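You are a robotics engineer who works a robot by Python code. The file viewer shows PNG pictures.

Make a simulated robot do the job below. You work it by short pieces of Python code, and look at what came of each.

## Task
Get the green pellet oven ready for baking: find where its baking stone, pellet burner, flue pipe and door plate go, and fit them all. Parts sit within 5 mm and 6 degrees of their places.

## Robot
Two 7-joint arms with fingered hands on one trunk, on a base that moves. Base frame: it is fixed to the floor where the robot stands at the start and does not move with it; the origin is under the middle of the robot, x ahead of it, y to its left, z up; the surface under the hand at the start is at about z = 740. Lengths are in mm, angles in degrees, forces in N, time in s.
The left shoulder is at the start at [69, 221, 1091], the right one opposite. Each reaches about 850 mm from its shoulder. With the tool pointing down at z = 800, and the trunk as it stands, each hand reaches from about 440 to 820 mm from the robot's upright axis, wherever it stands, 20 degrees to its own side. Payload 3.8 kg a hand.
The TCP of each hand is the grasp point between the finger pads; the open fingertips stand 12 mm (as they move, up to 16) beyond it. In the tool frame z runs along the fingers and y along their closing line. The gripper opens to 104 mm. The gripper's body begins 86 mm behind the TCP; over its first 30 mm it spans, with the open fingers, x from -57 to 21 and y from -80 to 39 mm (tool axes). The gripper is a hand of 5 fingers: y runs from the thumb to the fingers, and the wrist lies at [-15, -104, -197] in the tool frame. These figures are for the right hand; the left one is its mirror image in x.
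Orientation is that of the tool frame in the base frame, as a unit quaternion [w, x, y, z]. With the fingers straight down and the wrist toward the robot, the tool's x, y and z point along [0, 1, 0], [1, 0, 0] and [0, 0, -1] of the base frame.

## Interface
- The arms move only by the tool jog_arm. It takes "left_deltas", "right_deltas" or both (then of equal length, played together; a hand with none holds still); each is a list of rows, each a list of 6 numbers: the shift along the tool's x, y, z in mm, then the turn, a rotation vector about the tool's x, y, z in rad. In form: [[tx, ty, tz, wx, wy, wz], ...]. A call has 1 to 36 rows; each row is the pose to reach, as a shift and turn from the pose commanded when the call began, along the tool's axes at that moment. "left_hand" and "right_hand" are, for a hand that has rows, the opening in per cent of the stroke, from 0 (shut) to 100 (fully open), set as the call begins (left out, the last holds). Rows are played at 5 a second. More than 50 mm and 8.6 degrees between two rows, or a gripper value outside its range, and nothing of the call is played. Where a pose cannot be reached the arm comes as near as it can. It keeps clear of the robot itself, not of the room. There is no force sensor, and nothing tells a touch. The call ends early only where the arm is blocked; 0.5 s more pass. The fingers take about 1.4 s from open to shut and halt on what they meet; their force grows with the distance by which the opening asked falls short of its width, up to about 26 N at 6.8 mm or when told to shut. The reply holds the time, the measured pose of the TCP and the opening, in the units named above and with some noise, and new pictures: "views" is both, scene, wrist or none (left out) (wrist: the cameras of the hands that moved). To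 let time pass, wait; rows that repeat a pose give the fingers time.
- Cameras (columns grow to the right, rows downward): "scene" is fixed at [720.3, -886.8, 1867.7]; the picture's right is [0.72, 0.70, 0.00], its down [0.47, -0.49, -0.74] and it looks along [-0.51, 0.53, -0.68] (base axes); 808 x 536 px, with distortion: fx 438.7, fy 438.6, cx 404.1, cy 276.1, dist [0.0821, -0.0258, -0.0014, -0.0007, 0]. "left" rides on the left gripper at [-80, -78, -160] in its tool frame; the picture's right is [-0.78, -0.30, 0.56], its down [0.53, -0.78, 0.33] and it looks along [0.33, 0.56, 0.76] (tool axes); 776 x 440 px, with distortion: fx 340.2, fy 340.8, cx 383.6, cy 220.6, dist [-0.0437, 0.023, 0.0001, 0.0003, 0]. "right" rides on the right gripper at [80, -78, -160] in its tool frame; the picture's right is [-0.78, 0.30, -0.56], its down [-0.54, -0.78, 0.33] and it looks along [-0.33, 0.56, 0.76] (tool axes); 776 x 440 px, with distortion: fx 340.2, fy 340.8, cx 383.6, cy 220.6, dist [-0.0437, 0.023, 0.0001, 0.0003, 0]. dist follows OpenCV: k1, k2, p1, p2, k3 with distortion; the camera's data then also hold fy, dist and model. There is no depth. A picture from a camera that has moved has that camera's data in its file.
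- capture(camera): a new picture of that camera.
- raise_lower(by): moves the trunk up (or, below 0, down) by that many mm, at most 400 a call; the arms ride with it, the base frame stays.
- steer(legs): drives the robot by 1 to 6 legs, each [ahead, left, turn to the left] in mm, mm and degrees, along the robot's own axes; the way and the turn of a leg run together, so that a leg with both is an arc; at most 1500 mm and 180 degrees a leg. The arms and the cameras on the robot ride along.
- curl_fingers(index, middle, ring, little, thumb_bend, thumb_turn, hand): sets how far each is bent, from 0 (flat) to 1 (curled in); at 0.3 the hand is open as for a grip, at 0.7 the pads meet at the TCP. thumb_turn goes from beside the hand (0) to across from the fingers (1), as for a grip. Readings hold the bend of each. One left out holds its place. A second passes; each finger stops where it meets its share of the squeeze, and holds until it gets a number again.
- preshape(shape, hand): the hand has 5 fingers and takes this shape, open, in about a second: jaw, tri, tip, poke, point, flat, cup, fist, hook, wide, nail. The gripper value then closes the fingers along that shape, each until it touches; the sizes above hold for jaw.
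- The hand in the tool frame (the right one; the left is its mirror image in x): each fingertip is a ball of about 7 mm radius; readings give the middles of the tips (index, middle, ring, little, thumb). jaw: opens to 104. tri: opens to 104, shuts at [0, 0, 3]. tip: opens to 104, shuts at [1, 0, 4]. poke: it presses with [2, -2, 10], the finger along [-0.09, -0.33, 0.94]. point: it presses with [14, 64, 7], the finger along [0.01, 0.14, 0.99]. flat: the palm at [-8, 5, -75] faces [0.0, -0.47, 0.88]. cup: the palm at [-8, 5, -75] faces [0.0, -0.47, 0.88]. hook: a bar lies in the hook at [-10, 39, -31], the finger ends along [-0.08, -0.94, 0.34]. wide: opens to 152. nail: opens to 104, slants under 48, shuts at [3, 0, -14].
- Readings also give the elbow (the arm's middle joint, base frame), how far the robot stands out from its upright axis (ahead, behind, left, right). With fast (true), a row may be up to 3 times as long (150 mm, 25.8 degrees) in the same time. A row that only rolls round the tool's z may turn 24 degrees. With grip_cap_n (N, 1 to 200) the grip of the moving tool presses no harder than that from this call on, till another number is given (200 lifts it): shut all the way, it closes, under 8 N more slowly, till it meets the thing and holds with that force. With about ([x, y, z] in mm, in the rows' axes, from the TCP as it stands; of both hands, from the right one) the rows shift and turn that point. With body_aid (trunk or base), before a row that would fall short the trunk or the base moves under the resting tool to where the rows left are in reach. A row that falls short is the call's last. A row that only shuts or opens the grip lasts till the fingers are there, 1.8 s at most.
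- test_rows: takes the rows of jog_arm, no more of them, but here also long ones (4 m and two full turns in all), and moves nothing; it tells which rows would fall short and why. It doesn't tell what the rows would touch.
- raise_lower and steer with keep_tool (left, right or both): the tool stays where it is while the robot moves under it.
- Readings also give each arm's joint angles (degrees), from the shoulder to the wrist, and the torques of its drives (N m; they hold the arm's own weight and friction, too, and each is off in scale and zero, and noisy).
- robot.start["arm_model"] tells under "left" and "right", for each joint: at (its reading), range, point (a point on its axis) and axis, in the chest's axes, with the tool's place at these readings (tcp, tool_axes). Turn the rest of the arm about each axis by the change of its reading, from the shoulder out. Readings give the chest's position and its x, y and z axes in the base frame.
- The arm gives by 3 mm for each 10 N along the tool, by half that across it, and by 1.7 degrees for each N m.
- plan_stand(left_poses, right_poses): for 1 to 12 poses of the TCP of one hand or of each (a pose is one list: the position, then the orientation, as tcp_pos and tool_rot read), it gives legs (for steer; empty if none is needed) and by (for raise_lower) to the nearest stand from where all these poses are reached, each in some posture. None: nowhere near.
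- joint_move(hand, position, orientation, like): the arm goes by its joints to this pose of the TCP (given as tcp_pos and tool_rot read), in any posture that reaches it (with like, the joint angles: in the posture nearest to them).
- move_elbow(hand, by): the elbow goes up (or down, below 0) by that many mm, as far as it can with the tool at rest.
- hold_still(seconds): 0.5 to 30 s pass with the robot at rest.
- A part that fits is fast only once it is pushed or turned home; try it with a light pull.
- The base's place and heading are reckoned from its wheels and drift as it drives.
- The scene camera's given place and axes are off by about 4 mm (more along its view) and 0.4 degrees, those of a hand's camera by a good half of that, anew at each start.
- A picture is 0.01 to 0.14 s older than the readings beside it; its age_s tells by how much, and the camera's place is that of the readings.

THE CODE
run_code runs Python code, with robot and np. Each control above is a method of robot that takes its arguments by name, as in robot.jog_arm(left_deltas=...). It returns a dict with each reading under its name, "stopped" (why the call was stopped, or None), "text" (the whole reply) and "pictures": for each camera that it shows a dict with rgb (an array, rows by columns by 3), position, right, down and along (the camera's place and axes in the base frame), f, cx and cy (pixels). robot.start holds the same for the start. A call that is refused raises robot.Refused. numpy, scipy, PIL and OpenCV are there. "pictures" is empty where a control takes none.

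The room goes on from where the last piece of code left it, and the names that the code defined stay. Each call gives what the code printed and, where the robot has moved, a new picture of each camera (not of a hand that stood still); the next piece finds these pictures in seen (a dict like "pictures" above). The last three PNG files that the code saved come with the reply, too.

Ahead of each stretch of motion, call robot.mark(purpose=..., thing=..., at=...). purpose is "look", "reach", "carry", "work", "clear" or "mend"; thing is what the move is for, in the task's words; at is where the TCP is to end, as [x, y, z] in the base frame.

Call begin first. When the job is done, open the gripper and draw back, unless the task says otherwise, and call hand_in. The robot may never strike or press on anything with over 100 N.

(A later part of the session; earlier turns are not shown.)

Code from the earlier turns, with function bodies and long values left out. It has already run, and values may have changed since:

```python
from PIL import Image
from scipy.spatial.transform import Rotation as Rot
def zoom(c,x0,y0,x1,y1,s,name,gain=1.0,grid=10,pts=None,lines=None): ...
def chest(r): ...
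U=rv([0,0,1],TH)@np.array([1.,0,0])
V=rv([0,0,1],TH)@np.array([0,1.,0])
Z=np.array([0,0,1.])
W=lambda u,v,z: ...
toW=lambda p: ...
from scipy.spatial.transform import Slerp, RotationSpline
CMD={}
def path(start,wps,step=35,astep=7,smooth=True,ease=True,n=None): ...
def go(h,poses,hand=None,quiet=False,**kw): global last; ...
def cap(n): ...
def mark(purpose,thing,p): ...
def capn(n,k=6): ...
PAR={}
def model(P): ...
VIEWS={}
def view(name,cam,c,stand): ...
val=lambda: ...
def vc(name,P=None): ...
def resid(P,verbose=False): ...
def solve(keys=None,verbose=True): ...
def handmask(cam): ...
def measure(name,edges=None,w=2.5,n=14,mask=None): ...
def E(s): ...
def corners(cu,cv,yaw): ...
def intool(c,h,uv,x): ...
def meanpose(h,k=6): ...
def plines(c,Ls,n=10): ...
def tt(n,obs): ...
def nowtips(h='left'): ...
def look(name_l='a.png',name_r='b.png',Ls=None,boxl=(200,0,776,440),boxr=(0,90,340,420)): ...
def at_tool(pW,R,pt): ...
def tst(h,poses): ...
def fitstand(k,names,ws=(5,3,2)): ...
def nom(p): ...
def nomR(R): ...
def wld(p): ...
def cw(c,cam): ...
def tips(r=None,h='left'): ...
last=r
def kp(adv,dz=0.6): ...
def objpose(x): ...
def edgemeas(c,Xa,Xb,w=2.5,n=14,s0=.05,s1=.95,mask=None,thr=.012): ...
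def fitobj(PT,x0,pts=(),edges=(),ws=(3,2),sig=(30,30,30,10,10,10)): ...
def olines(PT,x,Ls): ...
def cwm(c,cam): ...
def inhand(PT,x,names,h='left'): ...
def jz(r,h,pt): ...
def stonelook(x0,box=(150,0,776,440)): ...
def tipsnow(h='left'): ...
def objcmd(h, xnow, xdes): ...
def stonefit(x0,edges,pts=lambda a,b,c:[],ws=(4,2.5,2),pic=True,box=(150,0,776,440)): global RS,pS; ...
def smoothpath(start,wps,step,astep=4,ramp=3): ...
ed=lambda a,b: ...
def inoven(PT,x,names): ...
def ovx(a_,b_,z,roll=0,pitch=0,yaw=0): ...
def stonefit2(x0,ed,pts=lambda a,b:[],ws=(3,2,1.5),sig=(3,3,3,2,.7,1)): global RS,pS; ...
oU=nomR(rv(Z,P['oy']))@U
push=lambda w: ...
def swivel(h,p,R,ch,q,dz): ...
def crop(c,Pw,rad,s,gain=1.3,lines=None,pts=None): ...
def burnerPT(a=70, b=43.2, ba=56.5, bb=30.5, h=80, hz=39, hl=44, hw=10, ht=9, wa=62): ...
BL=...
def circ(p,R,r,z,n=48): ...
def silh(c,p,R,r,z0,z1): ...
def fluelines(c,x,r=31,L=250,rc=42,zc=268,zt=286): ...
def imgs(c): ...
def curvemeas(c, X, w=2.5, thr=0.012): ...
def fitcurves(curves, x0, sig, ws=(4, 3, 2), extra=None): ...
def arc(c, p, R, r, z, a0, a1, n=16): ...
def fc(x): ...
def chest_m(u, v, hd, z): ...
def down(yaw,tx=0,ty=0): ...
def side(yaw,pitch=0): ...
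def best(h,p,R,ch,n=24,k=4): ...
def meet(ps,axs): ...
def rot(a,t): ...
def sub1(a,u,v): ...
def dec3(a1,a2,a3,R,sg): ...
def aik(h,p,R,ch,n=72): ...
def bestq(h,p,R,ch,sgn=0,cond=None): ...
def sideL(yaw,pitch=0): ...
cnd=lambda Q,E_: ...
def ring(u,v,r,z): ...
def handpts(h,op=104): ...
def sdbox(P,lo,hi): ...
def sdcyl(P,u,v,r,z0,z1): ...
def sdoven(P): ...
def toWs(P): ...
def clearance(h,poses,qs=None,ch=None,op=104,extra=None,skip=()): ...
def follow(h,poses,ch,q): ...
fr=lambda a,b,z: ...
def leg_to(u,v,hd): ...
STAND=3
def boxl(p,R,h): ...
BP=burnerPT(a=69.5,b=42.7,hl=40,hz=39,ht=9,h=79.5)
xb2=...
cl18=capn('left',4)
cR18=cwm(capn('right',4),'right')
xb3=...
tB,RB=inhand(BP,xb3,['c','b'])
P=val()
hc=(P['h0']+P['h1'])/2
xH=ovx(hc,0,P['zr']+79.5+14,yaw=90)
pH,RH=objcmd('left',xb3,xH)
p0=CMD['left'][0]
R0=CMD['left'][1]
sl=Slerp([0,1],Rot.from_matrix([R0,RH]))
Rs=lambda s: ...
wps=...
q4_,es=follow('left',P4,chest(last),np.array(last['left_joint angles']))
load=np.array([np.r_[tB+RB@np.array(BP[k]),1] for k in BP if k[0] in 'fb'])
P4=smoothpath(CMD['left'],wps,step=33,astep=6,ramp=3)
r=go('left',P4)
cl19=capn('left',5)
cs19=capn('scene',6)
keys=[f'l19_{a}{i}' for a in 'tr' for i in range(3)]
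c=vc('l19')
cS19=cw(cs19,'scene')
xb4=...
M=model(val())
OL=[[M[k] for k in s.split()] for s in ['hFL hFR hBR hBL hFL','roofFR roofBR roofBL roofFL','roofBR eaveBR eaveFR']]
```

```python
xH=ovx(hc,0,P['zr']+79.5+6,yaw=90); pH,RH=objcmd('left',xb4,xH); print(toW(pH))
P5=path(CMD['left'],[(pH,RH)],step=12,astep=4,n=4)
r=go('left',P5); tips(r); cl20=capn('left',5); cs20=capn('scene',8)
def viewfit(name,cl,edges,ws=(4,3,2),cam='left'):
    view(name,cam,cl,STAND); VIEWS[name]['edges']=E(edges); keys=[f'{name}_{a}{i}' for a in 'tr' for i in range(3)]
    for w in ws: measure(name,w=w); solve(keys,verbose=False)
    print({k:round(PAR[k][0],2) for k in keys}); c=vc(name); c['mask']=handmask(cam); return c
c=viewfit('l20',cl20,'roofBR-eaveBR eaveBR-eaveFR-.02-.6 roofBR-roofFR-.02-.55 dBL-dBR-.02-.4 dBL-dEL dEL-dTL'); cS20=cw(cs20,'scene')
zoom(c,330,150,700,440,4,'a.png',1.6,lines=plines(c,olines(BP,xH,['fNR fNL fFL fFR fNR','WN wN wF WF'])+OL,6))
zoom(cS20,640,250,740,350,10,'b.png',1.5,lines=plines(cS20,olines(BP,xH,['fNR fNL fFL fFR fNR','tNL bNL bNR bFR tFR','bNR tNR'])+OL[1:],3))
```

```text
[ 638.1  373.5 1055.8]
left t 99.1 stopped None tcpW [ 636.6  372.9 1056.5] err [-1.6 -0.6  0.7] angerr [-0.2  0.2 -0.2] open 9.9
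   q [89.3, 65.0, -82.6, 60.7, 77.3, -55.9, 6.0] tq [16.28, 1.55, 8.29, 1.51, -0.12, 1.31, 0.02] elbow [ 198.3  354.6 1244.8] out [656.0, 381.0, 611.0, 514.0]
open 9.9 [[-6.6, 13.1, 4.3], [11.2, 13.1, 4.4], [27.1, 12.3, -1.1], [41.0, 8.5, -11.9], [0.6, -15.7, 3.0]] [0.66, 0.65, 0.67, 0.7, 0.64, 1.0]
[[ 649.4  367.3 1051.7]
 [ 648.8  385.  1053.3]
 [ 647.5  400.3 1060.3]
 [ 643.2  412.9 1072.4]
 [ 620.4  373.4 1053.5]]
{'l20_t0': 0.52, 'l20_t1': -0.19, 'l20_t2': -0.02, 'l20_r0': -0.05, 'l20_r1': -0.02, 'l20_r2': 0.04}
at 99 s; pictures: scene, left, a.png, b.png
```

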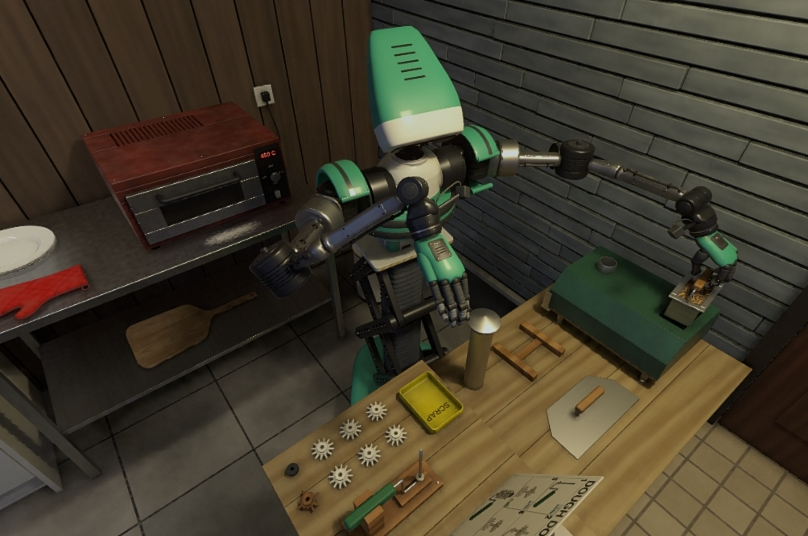

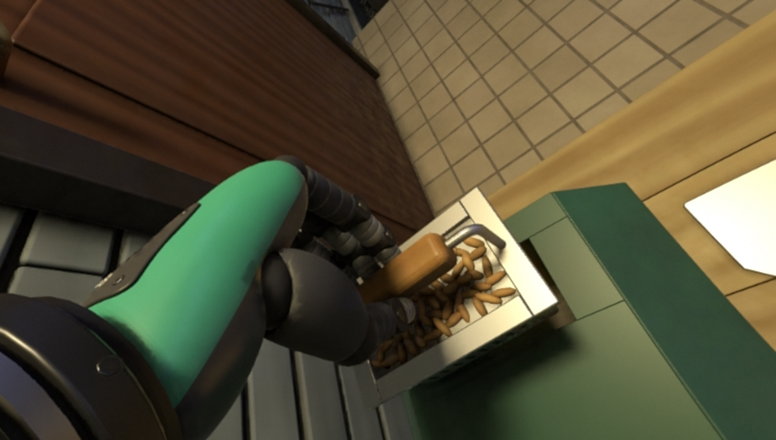

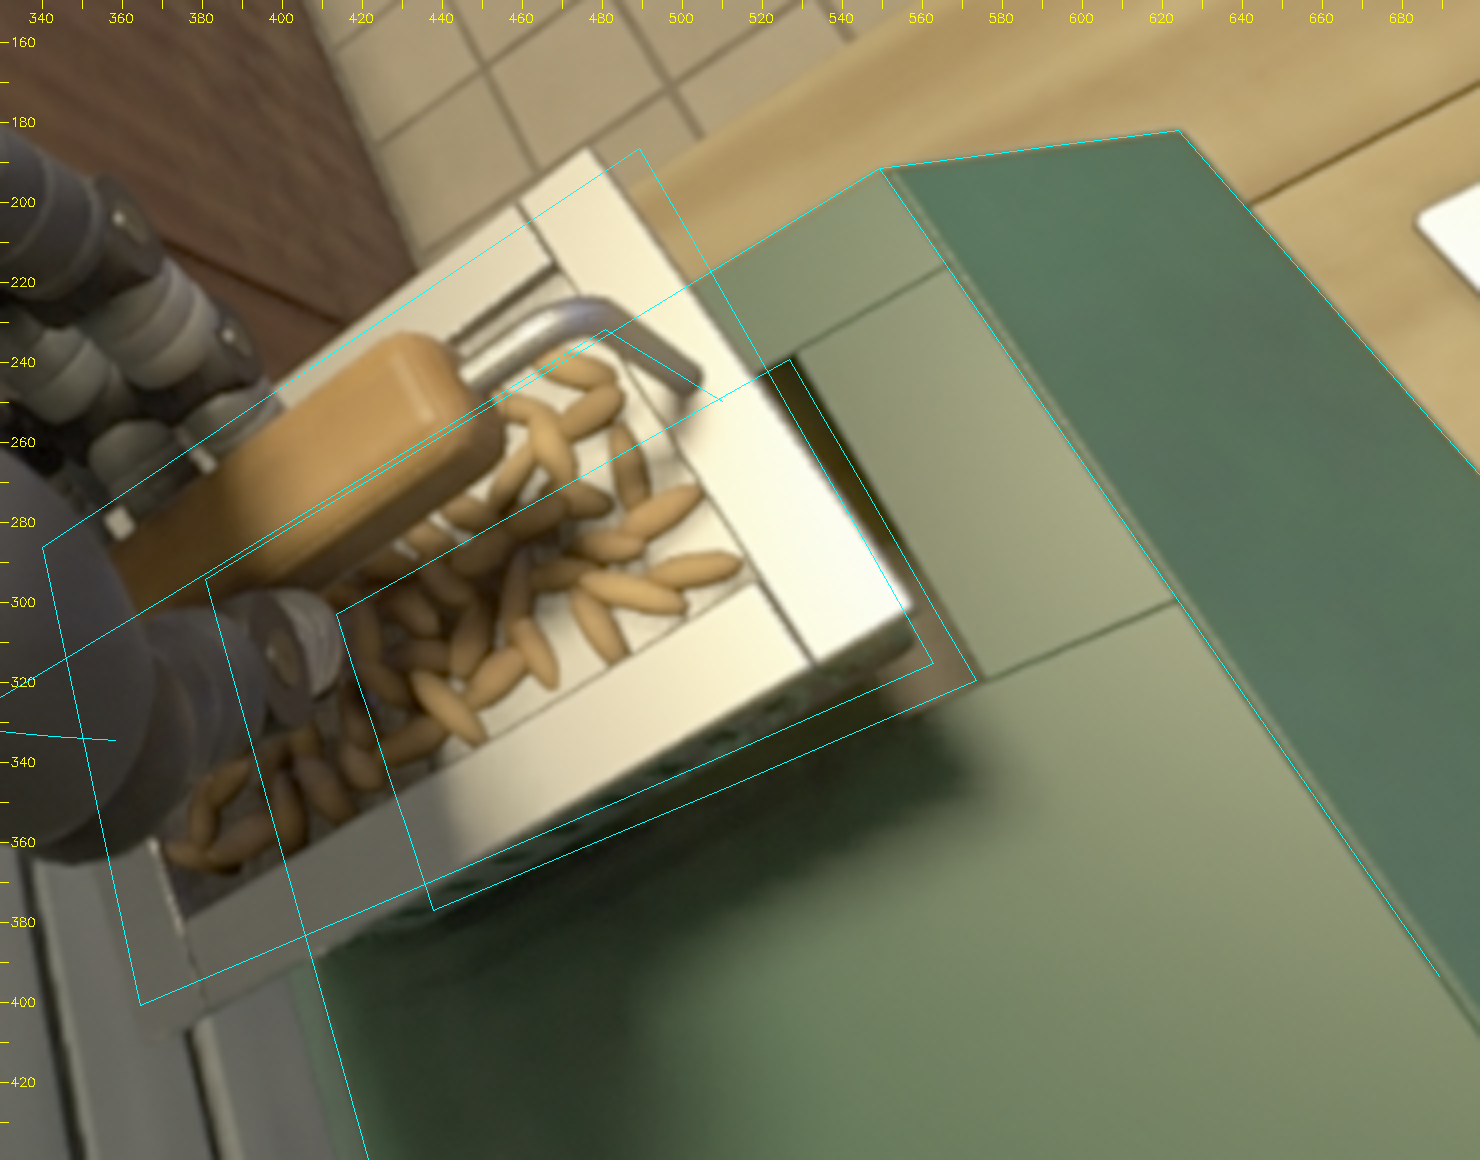

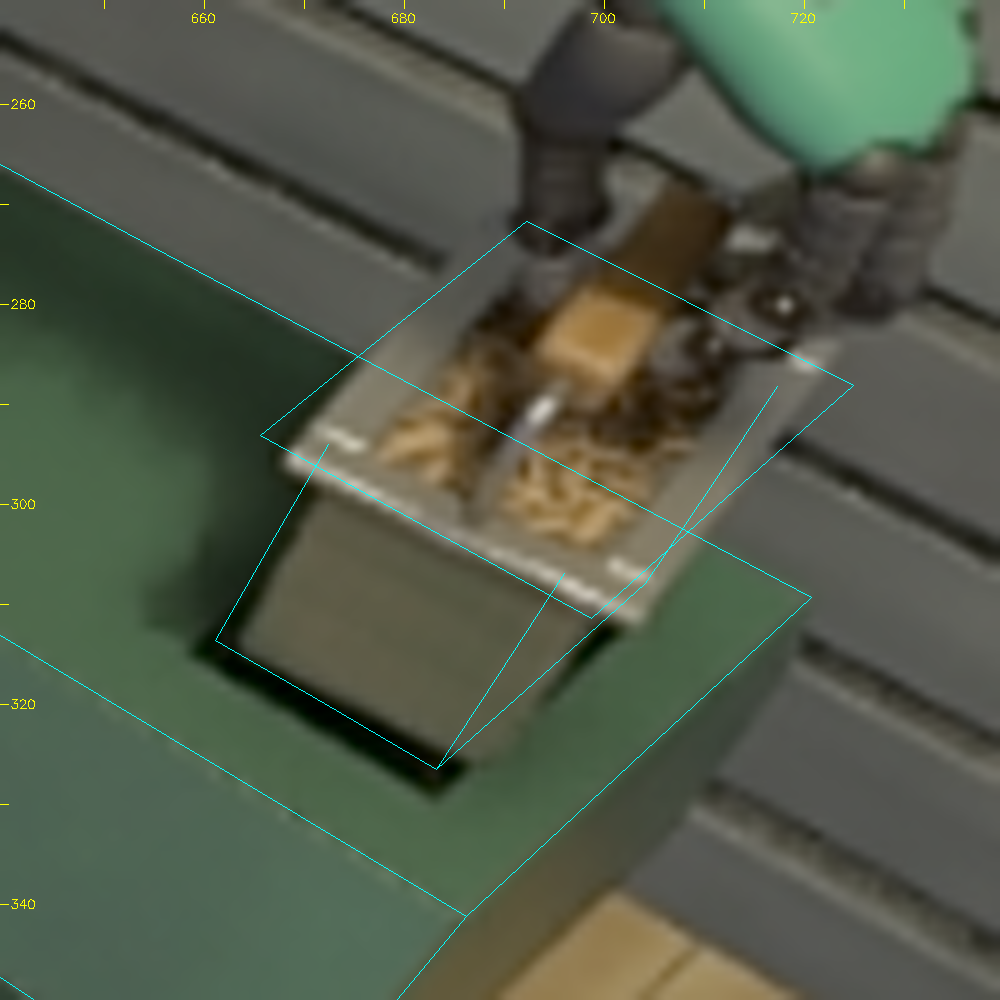

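```python
BE=lambda c,cS:[(c,'fNL','fFL',.03,.8),(c,'fNL','fNR'),(c,'fNR','fFR',.03,.4),(cS,'bNL','bNR'),(cS,'bNL','tNL',.05,.7),(cS,'fNL','fFL',.05,.4)]
xb5=fitobj(BP,xH,pts=[(c,'fNR',477,186),(c,'fNL',558,300.5),(c,'WN',502.5,245),(c,'fFL',367.5,411),(cS20,'fNL',668,295.5),(cS20,'fNR',703.5,311.3),(cS20,'fFR',724,284),(cS20,'bNL',663.3,314),(cS20,'bNR',688,326.3)],edges=BE(c,cS20),ws=(2,1.5),sig=(20,20,20,15,15,15))
inoven(BP,xb5,['o','bNL','bNR','bFL','bFR']); t_,R_=inhand(BP,xb5,['c','b']); print(Rot.from_matrix(R_).as_euler('xyz',degrees=True),Rot.from_matrix(RB).as_euler('xyz',degrees=True))
r=robot.hold_still(seconds=0.5); last=r; tips(r); print(r['t'],toW(np.array(r['left_tcp_pos'])))
cl21=capn('left',4)
Image.fromarray(np.hstack([np.asarray(x['rgb'])[150:440,320:620] for x in (cl18,cl19,cl20,cl21)]).clip(0,255).astype(np.uint8)).resize((1800,435)).save('a.png')
```

```text
pose [633.61, 377.11, 1017.3, 0.36, -1.82, 95.35] sd [0.19, 0.15, 0.46, 0.34, 0.51, 0.19] rms 0.45 n 103
o [ 321.2    2.5 1017.3]
bNL [295.8 -54.3 936.2]
bNR [356.5 -48.1 935.8]
bFL [284.4  58.1 939.8]
bFR [345.   64.3 939.4]
c [ 4.6 -3.  -0. ]
b [ -3.1  -5.1 118.2]
[-178.8   -3.6   -3.4] [178.7   1.2  -4.8]
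open 9.4 [[-12.4, 10.8, 3.9], [11.2, 13.1, 4.4], [27.5, 13.8, -0.4], [41.0, 8.5, -11.9], [0.4, -17.6, 3.0]] [0.67, 0.65, 0.65, 0.7, 0.63, 1.0]
[[ 647.3  361.3 1051.4]
 [ 648.8  384.9 1053.2]
 [ 649.   400.7 1059.5]
 [ 643.2  412.8 1072.3]
 [ 618.5  373.1 1053.3]]
99.6 [ 636.6  372.8 1056.4]
at 100 s; pictures: scene, a.png
```

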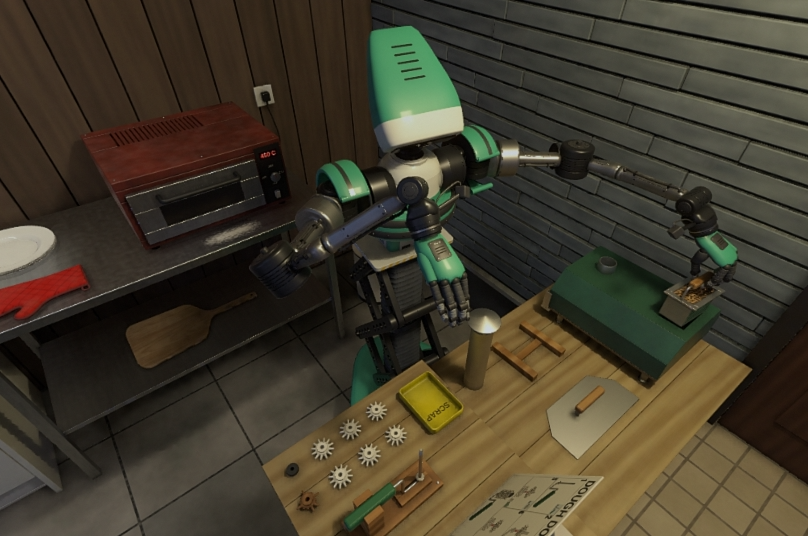

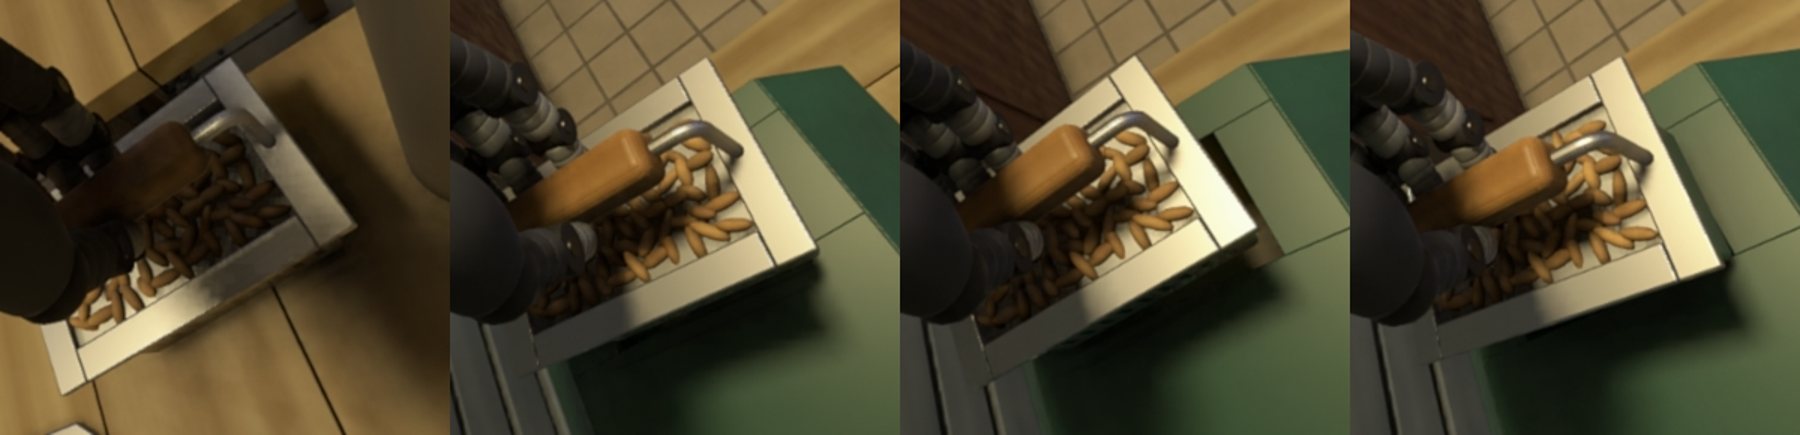

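```python
ims=[]
for dt in (.5,.65,.8):
    r=robot.hold_still(seconds=dt); last=r; print(r['t'],r['left_opening'],r['left_fingertips'],r['left_bend'],r['left_joint torques']); ims.append(cap('left'))
Image.fromarray(np.hstack([np.asarray(x['rgb'])[150:440,320:620] for x in [cl21]+ims]).clip(0,255).astype(np.uint8)).resize((1800,435)).save('a.png')
```

```text
100.1 9.6 [[-9.5, 11.5, 4.1], [11.2, 13.1, 4.4], [27.2, 13.3, -1.1], [41.0, 8.5, -11.9], [-0.4, -17.2, 2.1]] [0.67, 0.66, 0.67, 0.7, 0.63, 1.0] [16.73, 1.08, 8.4, 1.12, -0.18, 1.26, 0.02]
100.8 9.6 [[-9.5, 11.5, 4.1], [11.2, 13.1, 4.4], [26.7, 13.0, -0.9], [41.0, 8.5, -11.9], [-0.4, -17.2, 2.1]] [0.67, 0.66, 0.67, 0.7, 0.63, 1.0] [16.85, 1.4, 8.41, 1.26, -0.2, 1.27, 0.05]
101.6 10.3 [[-4.0, 14.4, 4.0], [11.3, 12.7, 4.5], [26.2, 10.7, -1.1], [41.0, 8.5, -11.9], [-0.1, -16.4, 3.1]] [0.65, 0.66, 0.69, 0.7, 0.64, 1.0] [16.76, 1.33, 8.26, 1.26, -0.21, 1.26, 0.05]
at 102 s; pictures: scene, a.png
```

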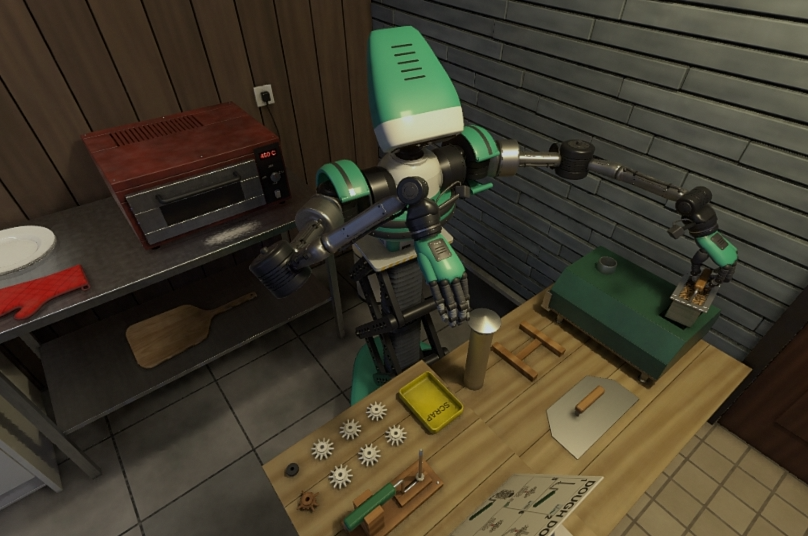

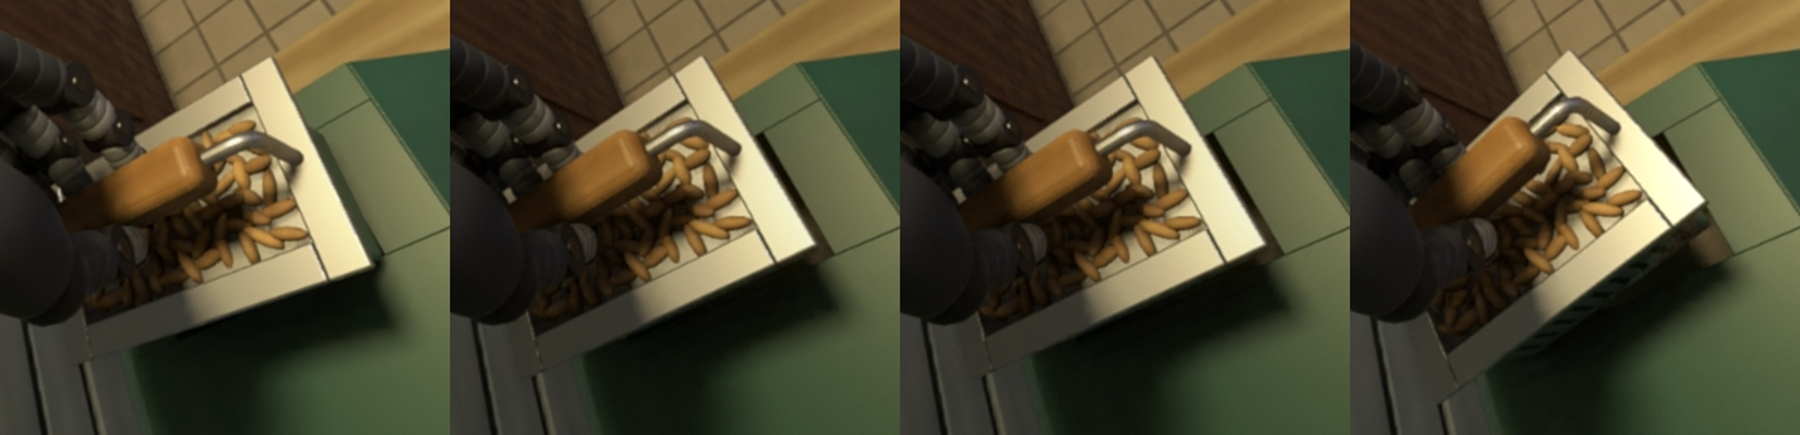

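```python
r=robot.curl_fingers(index=.672,middle=.675,ring=.672,little=.70,thumb_bend=.70,hand='left'); last=r
ims=[cap('left')]; print(r['t'],r['left_opening'],r['left_fingertips'],r['left_bend'])
r=robot.hold_still(seconds=.5); last=r; print(r['t'],r['left_opening'],r['left_fingertips'],r['left_bend']); ims.append(cap('left'))
Image.fromarray(np.hstack([np.asarray(x['rgb'])[150:440,320:620] for x in ims]).clip(0,255).astype(np.uint8)).resize((1200,580)).save('a.png')
```

```text
102.5 16.6 [[-7.8, 12.2, 5.2], [11.0, 12.5, 5.4], [27.3, 12.3, 0.0], [42.5, 8.8, -12.1], [0.6, -18.3, 6.0]] [0.65, 0.65, 0.67, 0.7, 0.7, 1.0]
103.0 16.6 [[-7.8, 12.2, 5.2], [11.0, 12.5, 5.4], [27.3, 12.3, 0.0], [42.5, 8.8, -12.1], [0.6, -18.3, 6.0]] [0.65, 0.65, 0.67, 0.7, 0.7, 1.0]
at 103 s; pictures: scene, left, a.png
```

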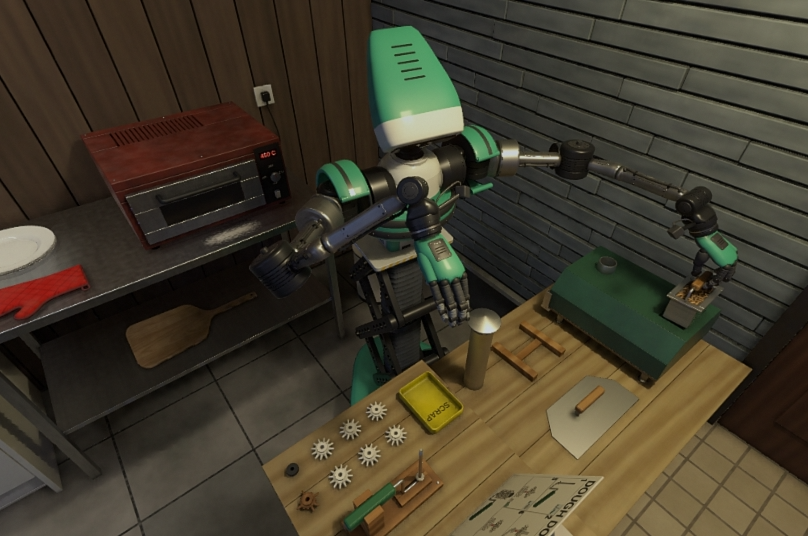

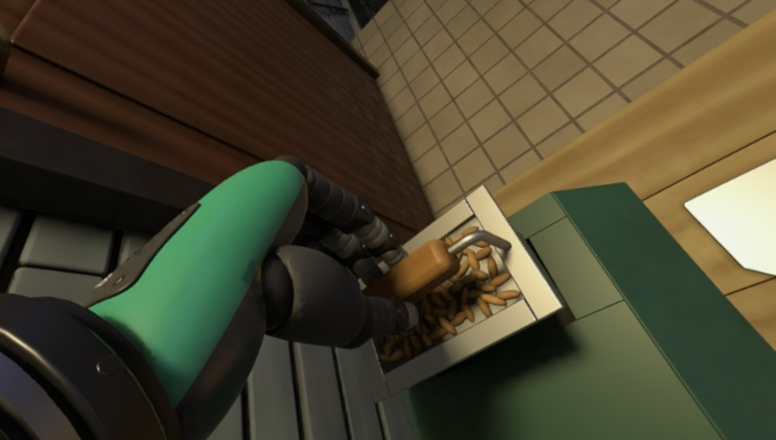

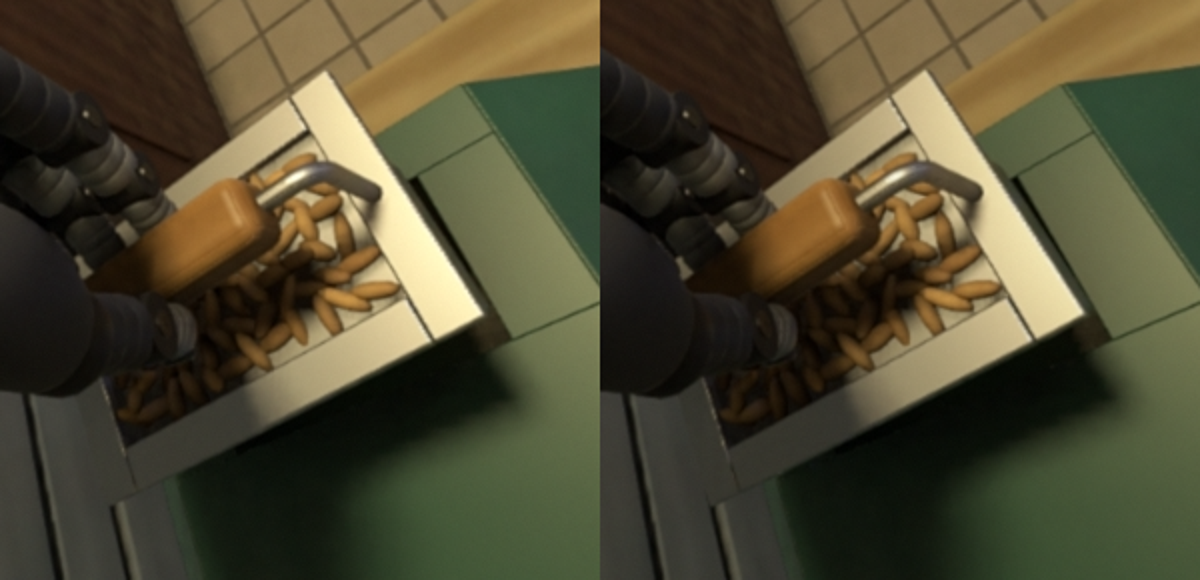

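```python
cl22=capn('left',5); cs22=capn('scene',8); cS22=cw(cs22,'scene')
c=viewfit('l22',cl22,'roofBR-eaveBR eaveBR-eaveFR-.02-.6 roofBR-roofFR-.02-.55 dBL-dBR-.02-.4 dBL-dEL dEL-dTL')
xb6=fitobj(BP,xH,pts=[(c,'fNR',484,185),(c,'fNL',562,307),(c,'WN',508,247)],edges=BE(c,cS22),ws=(3,2,1.5),sig=(20,20,20,15,15,15))
inoven(BP,xb6,['o','bNL','bNR','bFL','bFR']); t_,R_=inhand(BP,xb6,['c','b'])
zoom(c,330,150,700,440,4,'a.png',1.9,lines=plines(c,olines(BP,xb6,['fNR fNL fFL fFR fNR','WN wN wF WF'])+OL[:1],6))
zoom(cS22,640,250,740,350,10,'b.png',1.5,lines=plines(cS22,olines(BP,xb6,['fNR fNL fFL fFR fNR','tNL bNL bNR bFR tFR','bNR tNR'])+OL[1:],3))
zoom(cS22,640,250,740,350,10,'c.png',1.5)
```

```text
{'l22_t0': 0.54, 'l22_t1': -0.16, 'l22_t2': -0.01, 'l22_r0': -0.06, 'l22_r1': -0.02, 'l22_r2': 0.05}
pose [633.53, 374.72, 1014.37, -0.99, 2.03, 92.47] sd [0.23, 0.16, 0.59, 0.39, 0.66, 0.23] rms 0.47 n 91
o [ 321.1    0.2 1014.4]
bNL [295.1 -60.6 936.4]
bNR [356.  -57.4 937.5]
bFL [289.3  52.2 932.4]
bFR [350.2  55.4 933.5]
c [ 4.6 -4.2  2.9]
b [-11.   -3.2 120.4]
at 103 s; pictures: a.png, b.png, c.png
```

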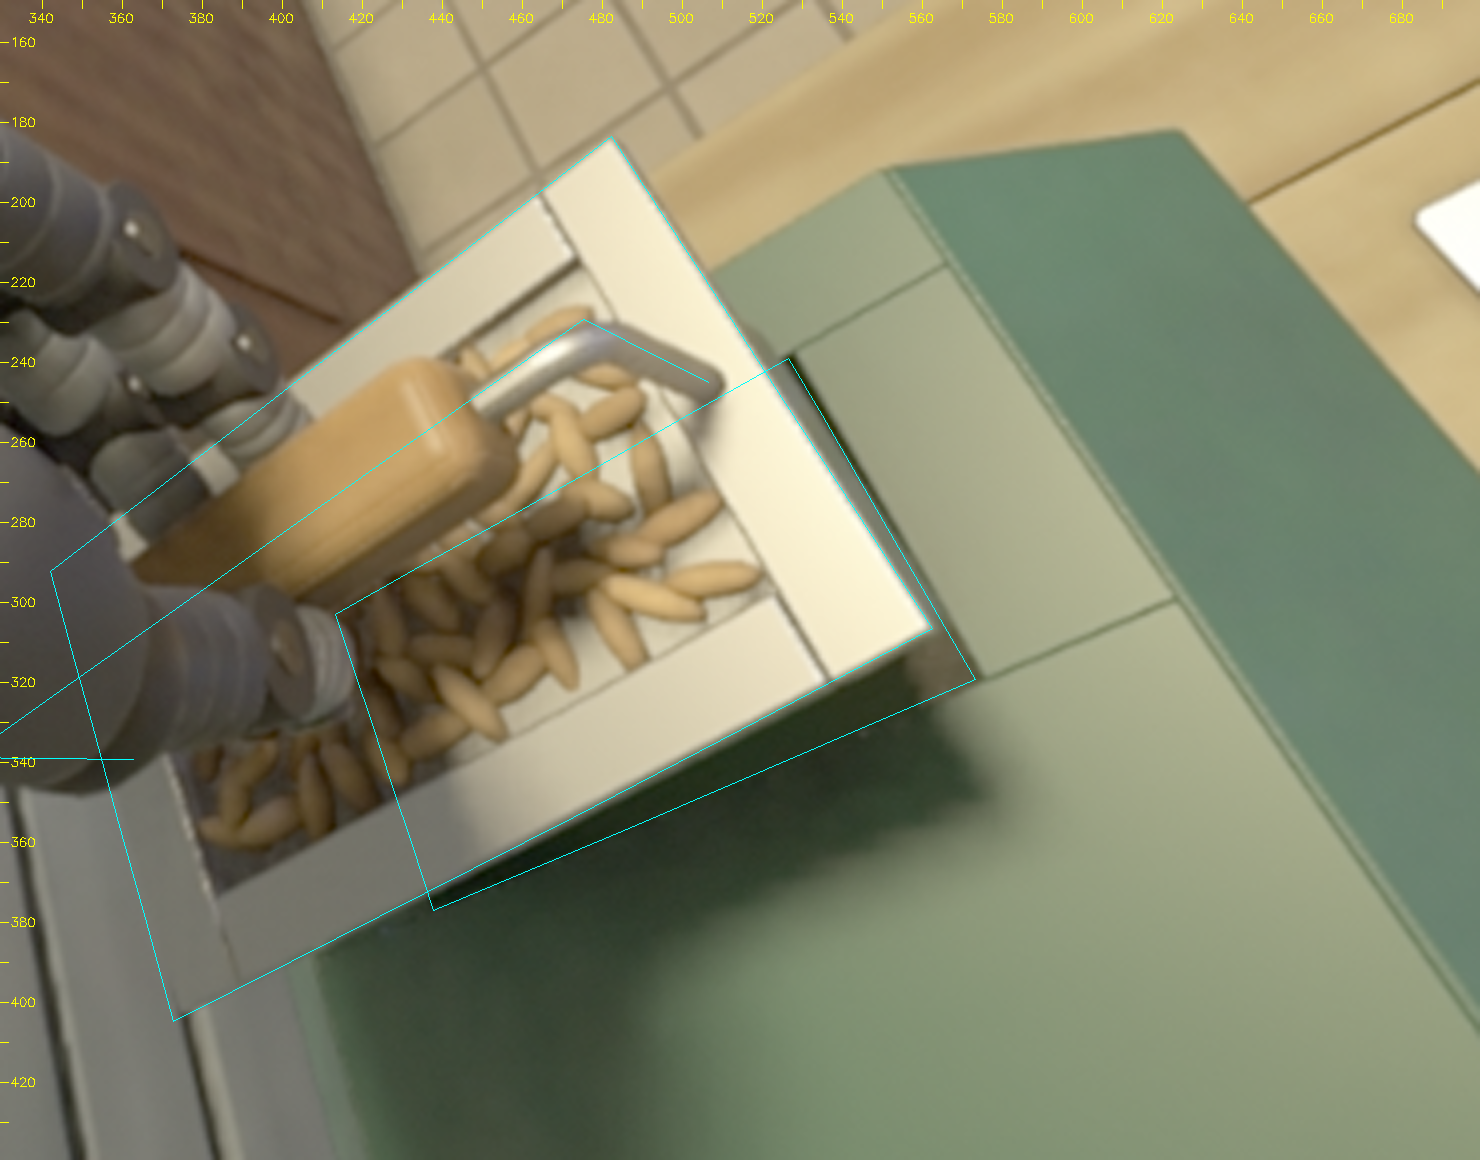

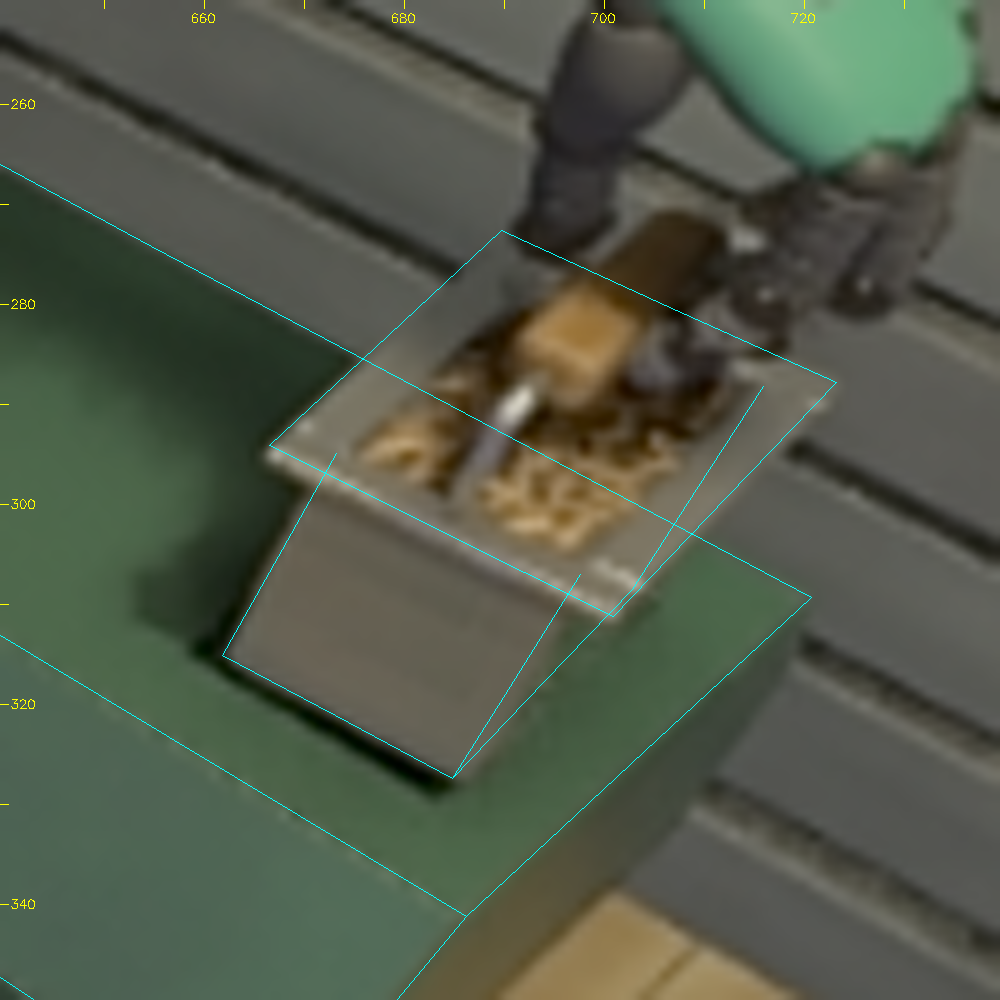

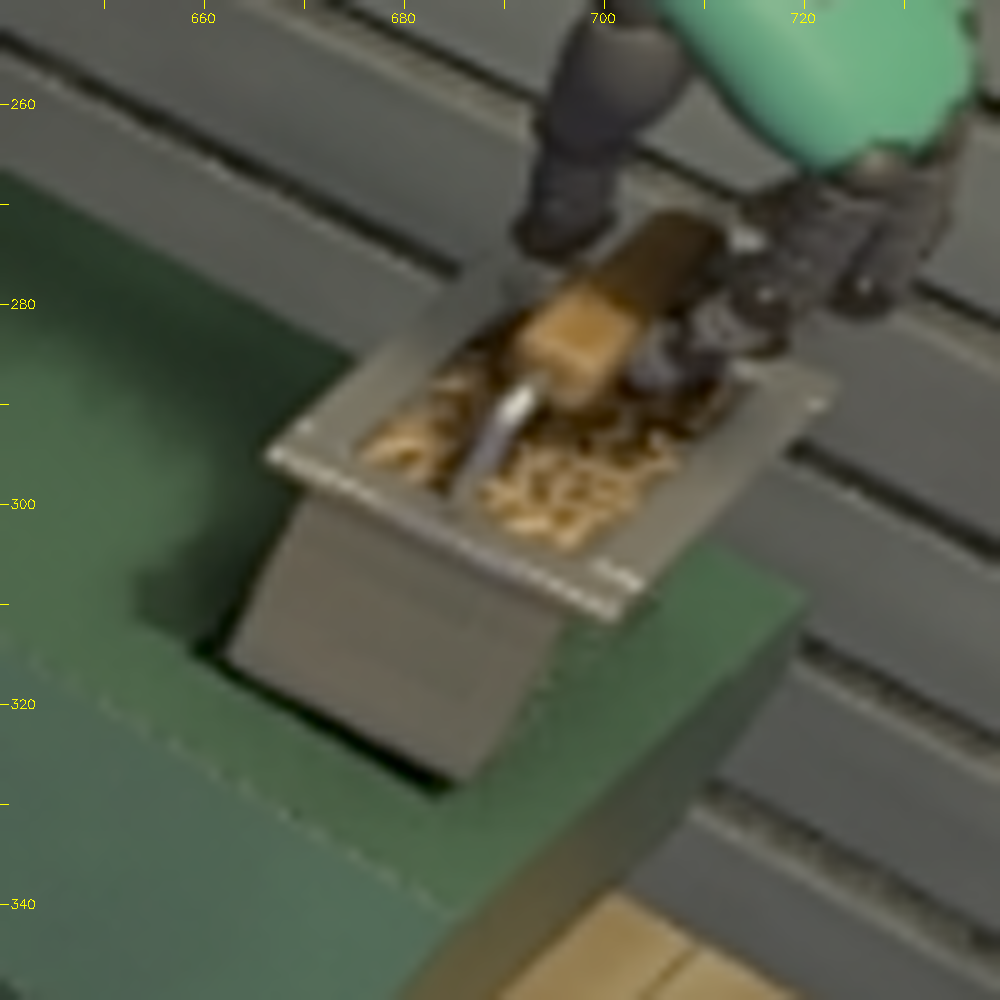

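```python
zz=P['zr']+79.5
a=objcmd('left',xb6,ovx(hc-.4,0,zz+4,yaw=90)); b=objcmd('left',xb6,ovx(hc-.4,0,zz-10,yaw=90))
P6=path(CMD['left'],[a],n=2,ease=False)+[(a[0]+(b[0]-a[0])*s,a[1]) for s in (.15,.55,1)]
r=go('left',P6); tips(r); cl23=capn('left',4); cs23=capn('scene',6); cS23=cw(cs23,'scene')
c=viewfit('l23',cl23,'roofBR-eaveBR eaveBR-eaveFR-.02-.6 roofBR-roofFR-.02-.55 dBL-dBR-.02-.3 dBL-dEL dEL-dTL')
xb7=fitobj(BP,ovx(hc,0,zz-10,yaw=90),edges=[e for e in BE(c,cS23) if e[1:3]!=('bNL','bNR')],ws=(4,2,1.5),sig=(10,10,10,5,5,5)); inoven(BP,xb7,['o','bNL','bNR','bFL','bFR']); inhand(BP,xb7,['c','b'])
zoom(c,330,150,700,440,3,'a.png',1.9,lines=plines(c,olines(BP,xb7,['fNR fNL fFL fFR fNR','WN wN wF WF']),6))
zoom(cS23,640,250,740,350,8,'b.png',1.5)
```

```text
left t 104.4 stopped None tcpW [ 636.8  372.4 1041.6] err [-1.7  0.8  0.4] angerr [-0.1 -0.1  0.3] open 16.6
   q [87.8, 64.5, -82.7, 60.4, 77.2, -54.8, 3.3] tq [16.74, 2.16, 8.42, 1.46, -0.21, 1.34, 0.06] elbow [ 203.7  352.7 1234.8] out [655.0, 381.0, 607.0, 514.0]
open 16.6 [[-7.8, 12.2, 5.2], [11.0, 12.5, 5.4], [27.3, 12.3, 0.0], [42.5, 8.8, -12.1], [0.6, -18.3, 6.0]] [0.65, 0.65, 0.67, 0.7, 0.7, 1.0]
[[ 648.4  365.4 1035.3]
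 [ 648.9  384.  1037.7]
 [ 649.   399.5 1045.2]
 [ 645.7  412.9 1059.2]
 [ 618.   374.2 1035.8]]
{'l23_t0': 0.99, 'l23_t1': -0.29, 'l23_t2': -0.29, 'l23_r0': -0.07, 'l23_r1': 0.1, 'l23_r2': 0.07}
pose [632.75, 374.24, 1001.19, 0.44, -0.63, 90.03] sd [0.29, 0.16, 1.04, 0.44, 1.02, 0.27] rms 0.38 n 70
o [ 320.3   -0.3 1001.2]
bNL [289.7 -56.2 921.3]
bNR [350.7 -55.7 920.8]
bFL [288.7  56.8 922.6]
bFR [349.7  57.3 922.1]
c [ 3.  -4.7  1.5]
b [-11.1  -5.4 119.2]
at 104 s; pictures: scene, left, a.png, b.png
```

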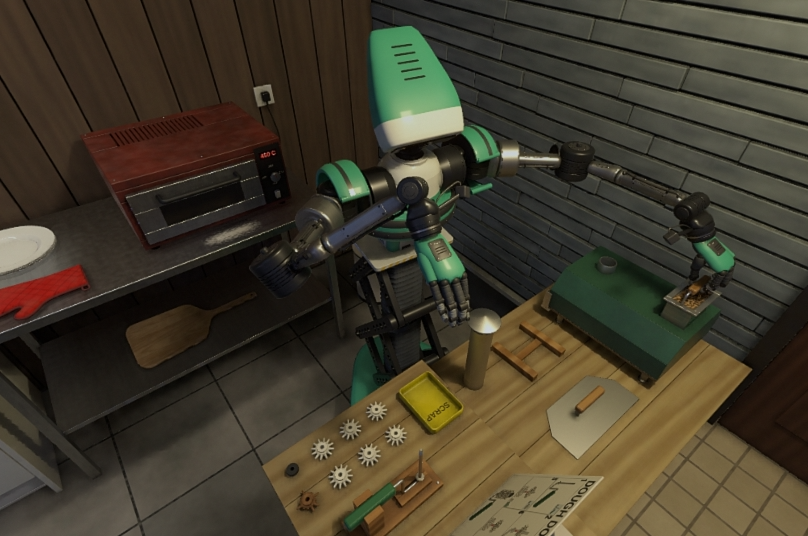

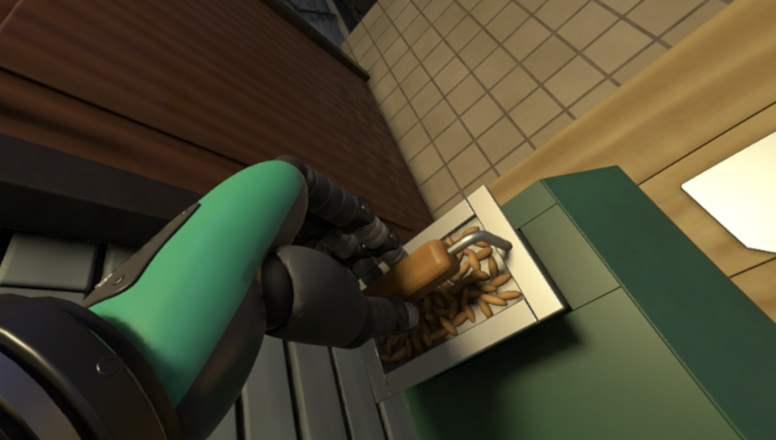

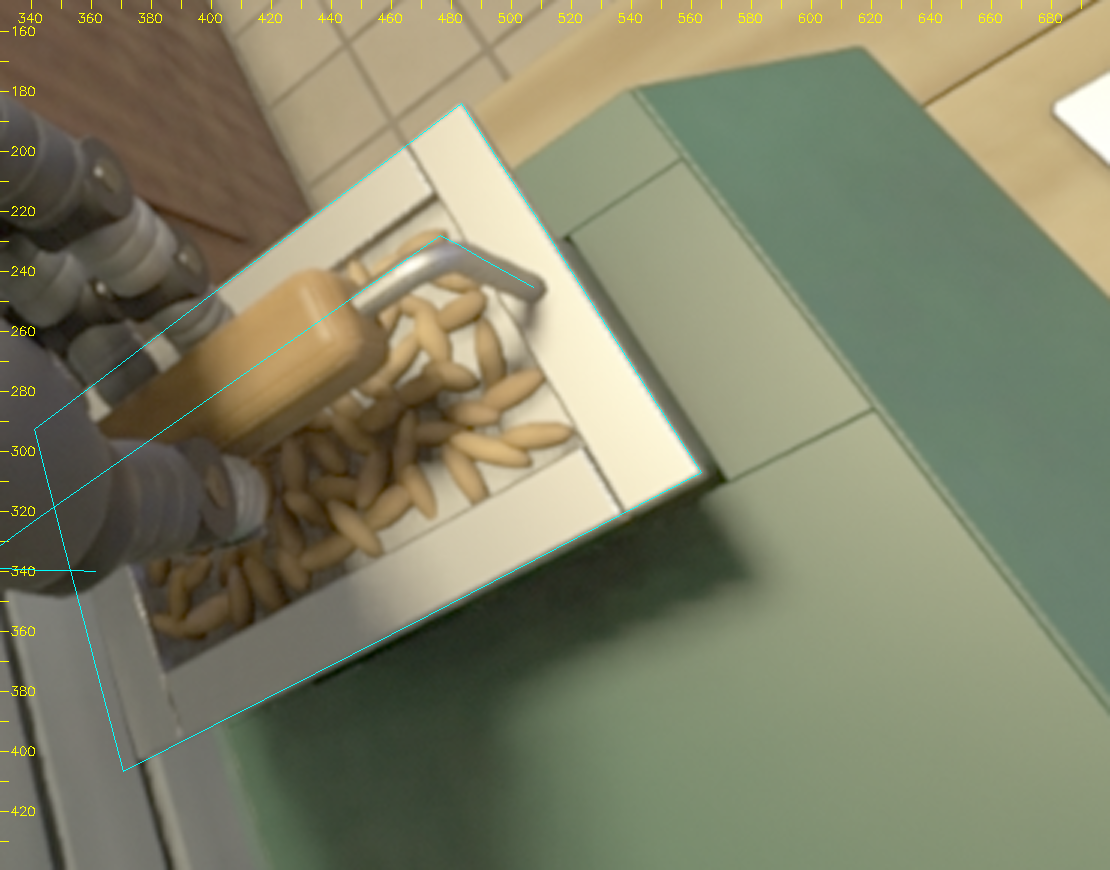

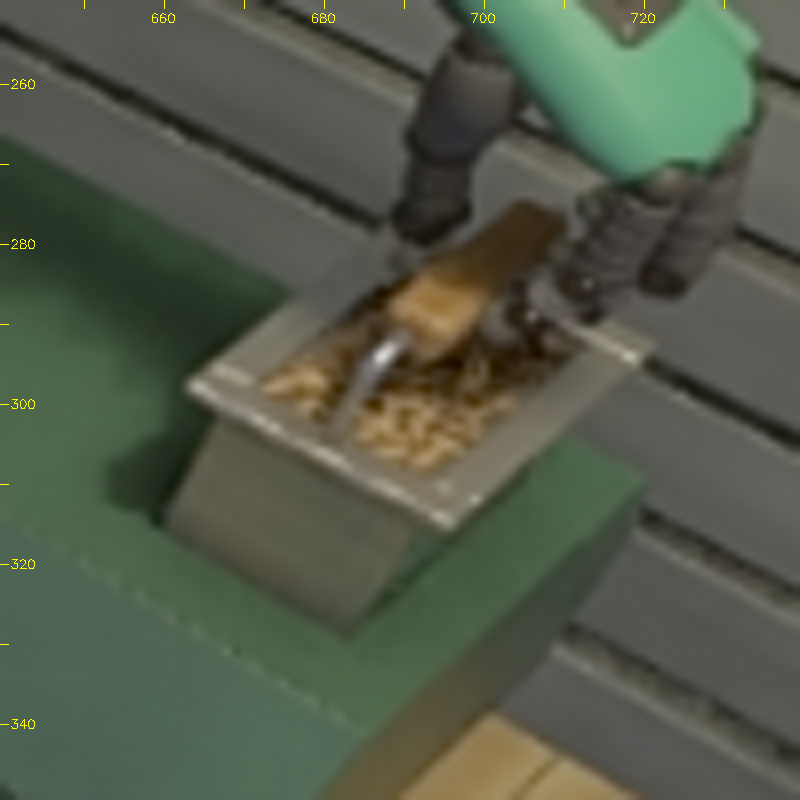

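```python
p0,R0=CMD['left']; pe=p0-Z*67.5+oU*.6
P7=[(p0+(pe-p0)*s,R0) for s in (.12,.36,.62,.83,.95,1)]
r=go('left',P7); tips(r); cl24=capn('left',4); cs24=capn('scene',6); cS24=cw(cs24,'scene')
c=viewfit('l24',cl24,'roofBR-eaveBR eaveBR-eaveFR-.02-.6 roofBR-roofFR-.02-.45 roofBR-roofBL-.01-.15')
xb8=fitobj(BP,ovx(hc,0,934,yaw=90),edges=BE(c,cS24)[:3]+[(cS24,'fNL','fFL',.05,.4),(cS24,'fNR','fFR')],ws=(4,2,1.5),sig=(10,10,10,5,5,5)); inoven(BP,xb8,['o','fNL','fNR','fFL','fFR']); inhand(BP,xb8,['c','b'])
zoom(c,330,130,700,440,3,'a.png',1.9,lines=plines(c,olines(BP,xb8,['fNR fNL fFL fFR fNR','WN wN wF WF'])+OL[1:],6))
zoom(cS24,640,250,740,350,8,'b.png',1.5)
```

```text
left t 106.1 stopped None tcpW [638.1 370.1 977.5] err [-0.9 -1.5  3.8] angerr [-0.1 -0.1  0.3] open 16.7
   q [80.8, 62.7, -84.2, 58.0, 77.6, -46.6, 4.3] tq [14.62, 2.62, 7.36, 0.93, -0.03, 1.09, 0.01] elbow [ 206.   347.5 1215. ] out [656.0, 381.0, 605.0, 515.0]
open 16.7 [[-7.8, 12.2, 5.2], [11.0, 12.5, 5.4], [27.3, 12.3, 0.0], [42.5, 8.8, -12.1], [1.1, -19.7, 6.1]] [0.65, 0.66, 0.67, 0.7, 0.7, 1.0]
[[649.7 363.  971.2]
 [650.3 381.7 973.6]
 [650.3 397.1 981.1]
 [647.  410.6 995.1]
 [617.9 372.3 971.7]]
{'l24_t0': 1.29, 'l24_t1': -0.87, 'l24_t2': -0.25, 'l24_r0': 0.03, 'l24_r1': 0.07, 'l24_r2': -0.02}
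pose [633.09, 373.97, 935.24, 0.74, 0.16, 89.7] sd [0.26, 0.21, 0.94, 0.63, 0.91, 0.22] rms 0.2 n 71
o [320.7  -0.6 935.2]
fNL [278.2 -70.2 936. ]
fNR [363.6 -70.  934.9]
fFL [277.8  68.8 935.6]
fFR [363.2  69.  934.5]
c [ 3.5 -4.1  3.6]
b [-12.2  -5.2 121.1]
at 106 s; pictures: scene, left, a.png, b.png
```

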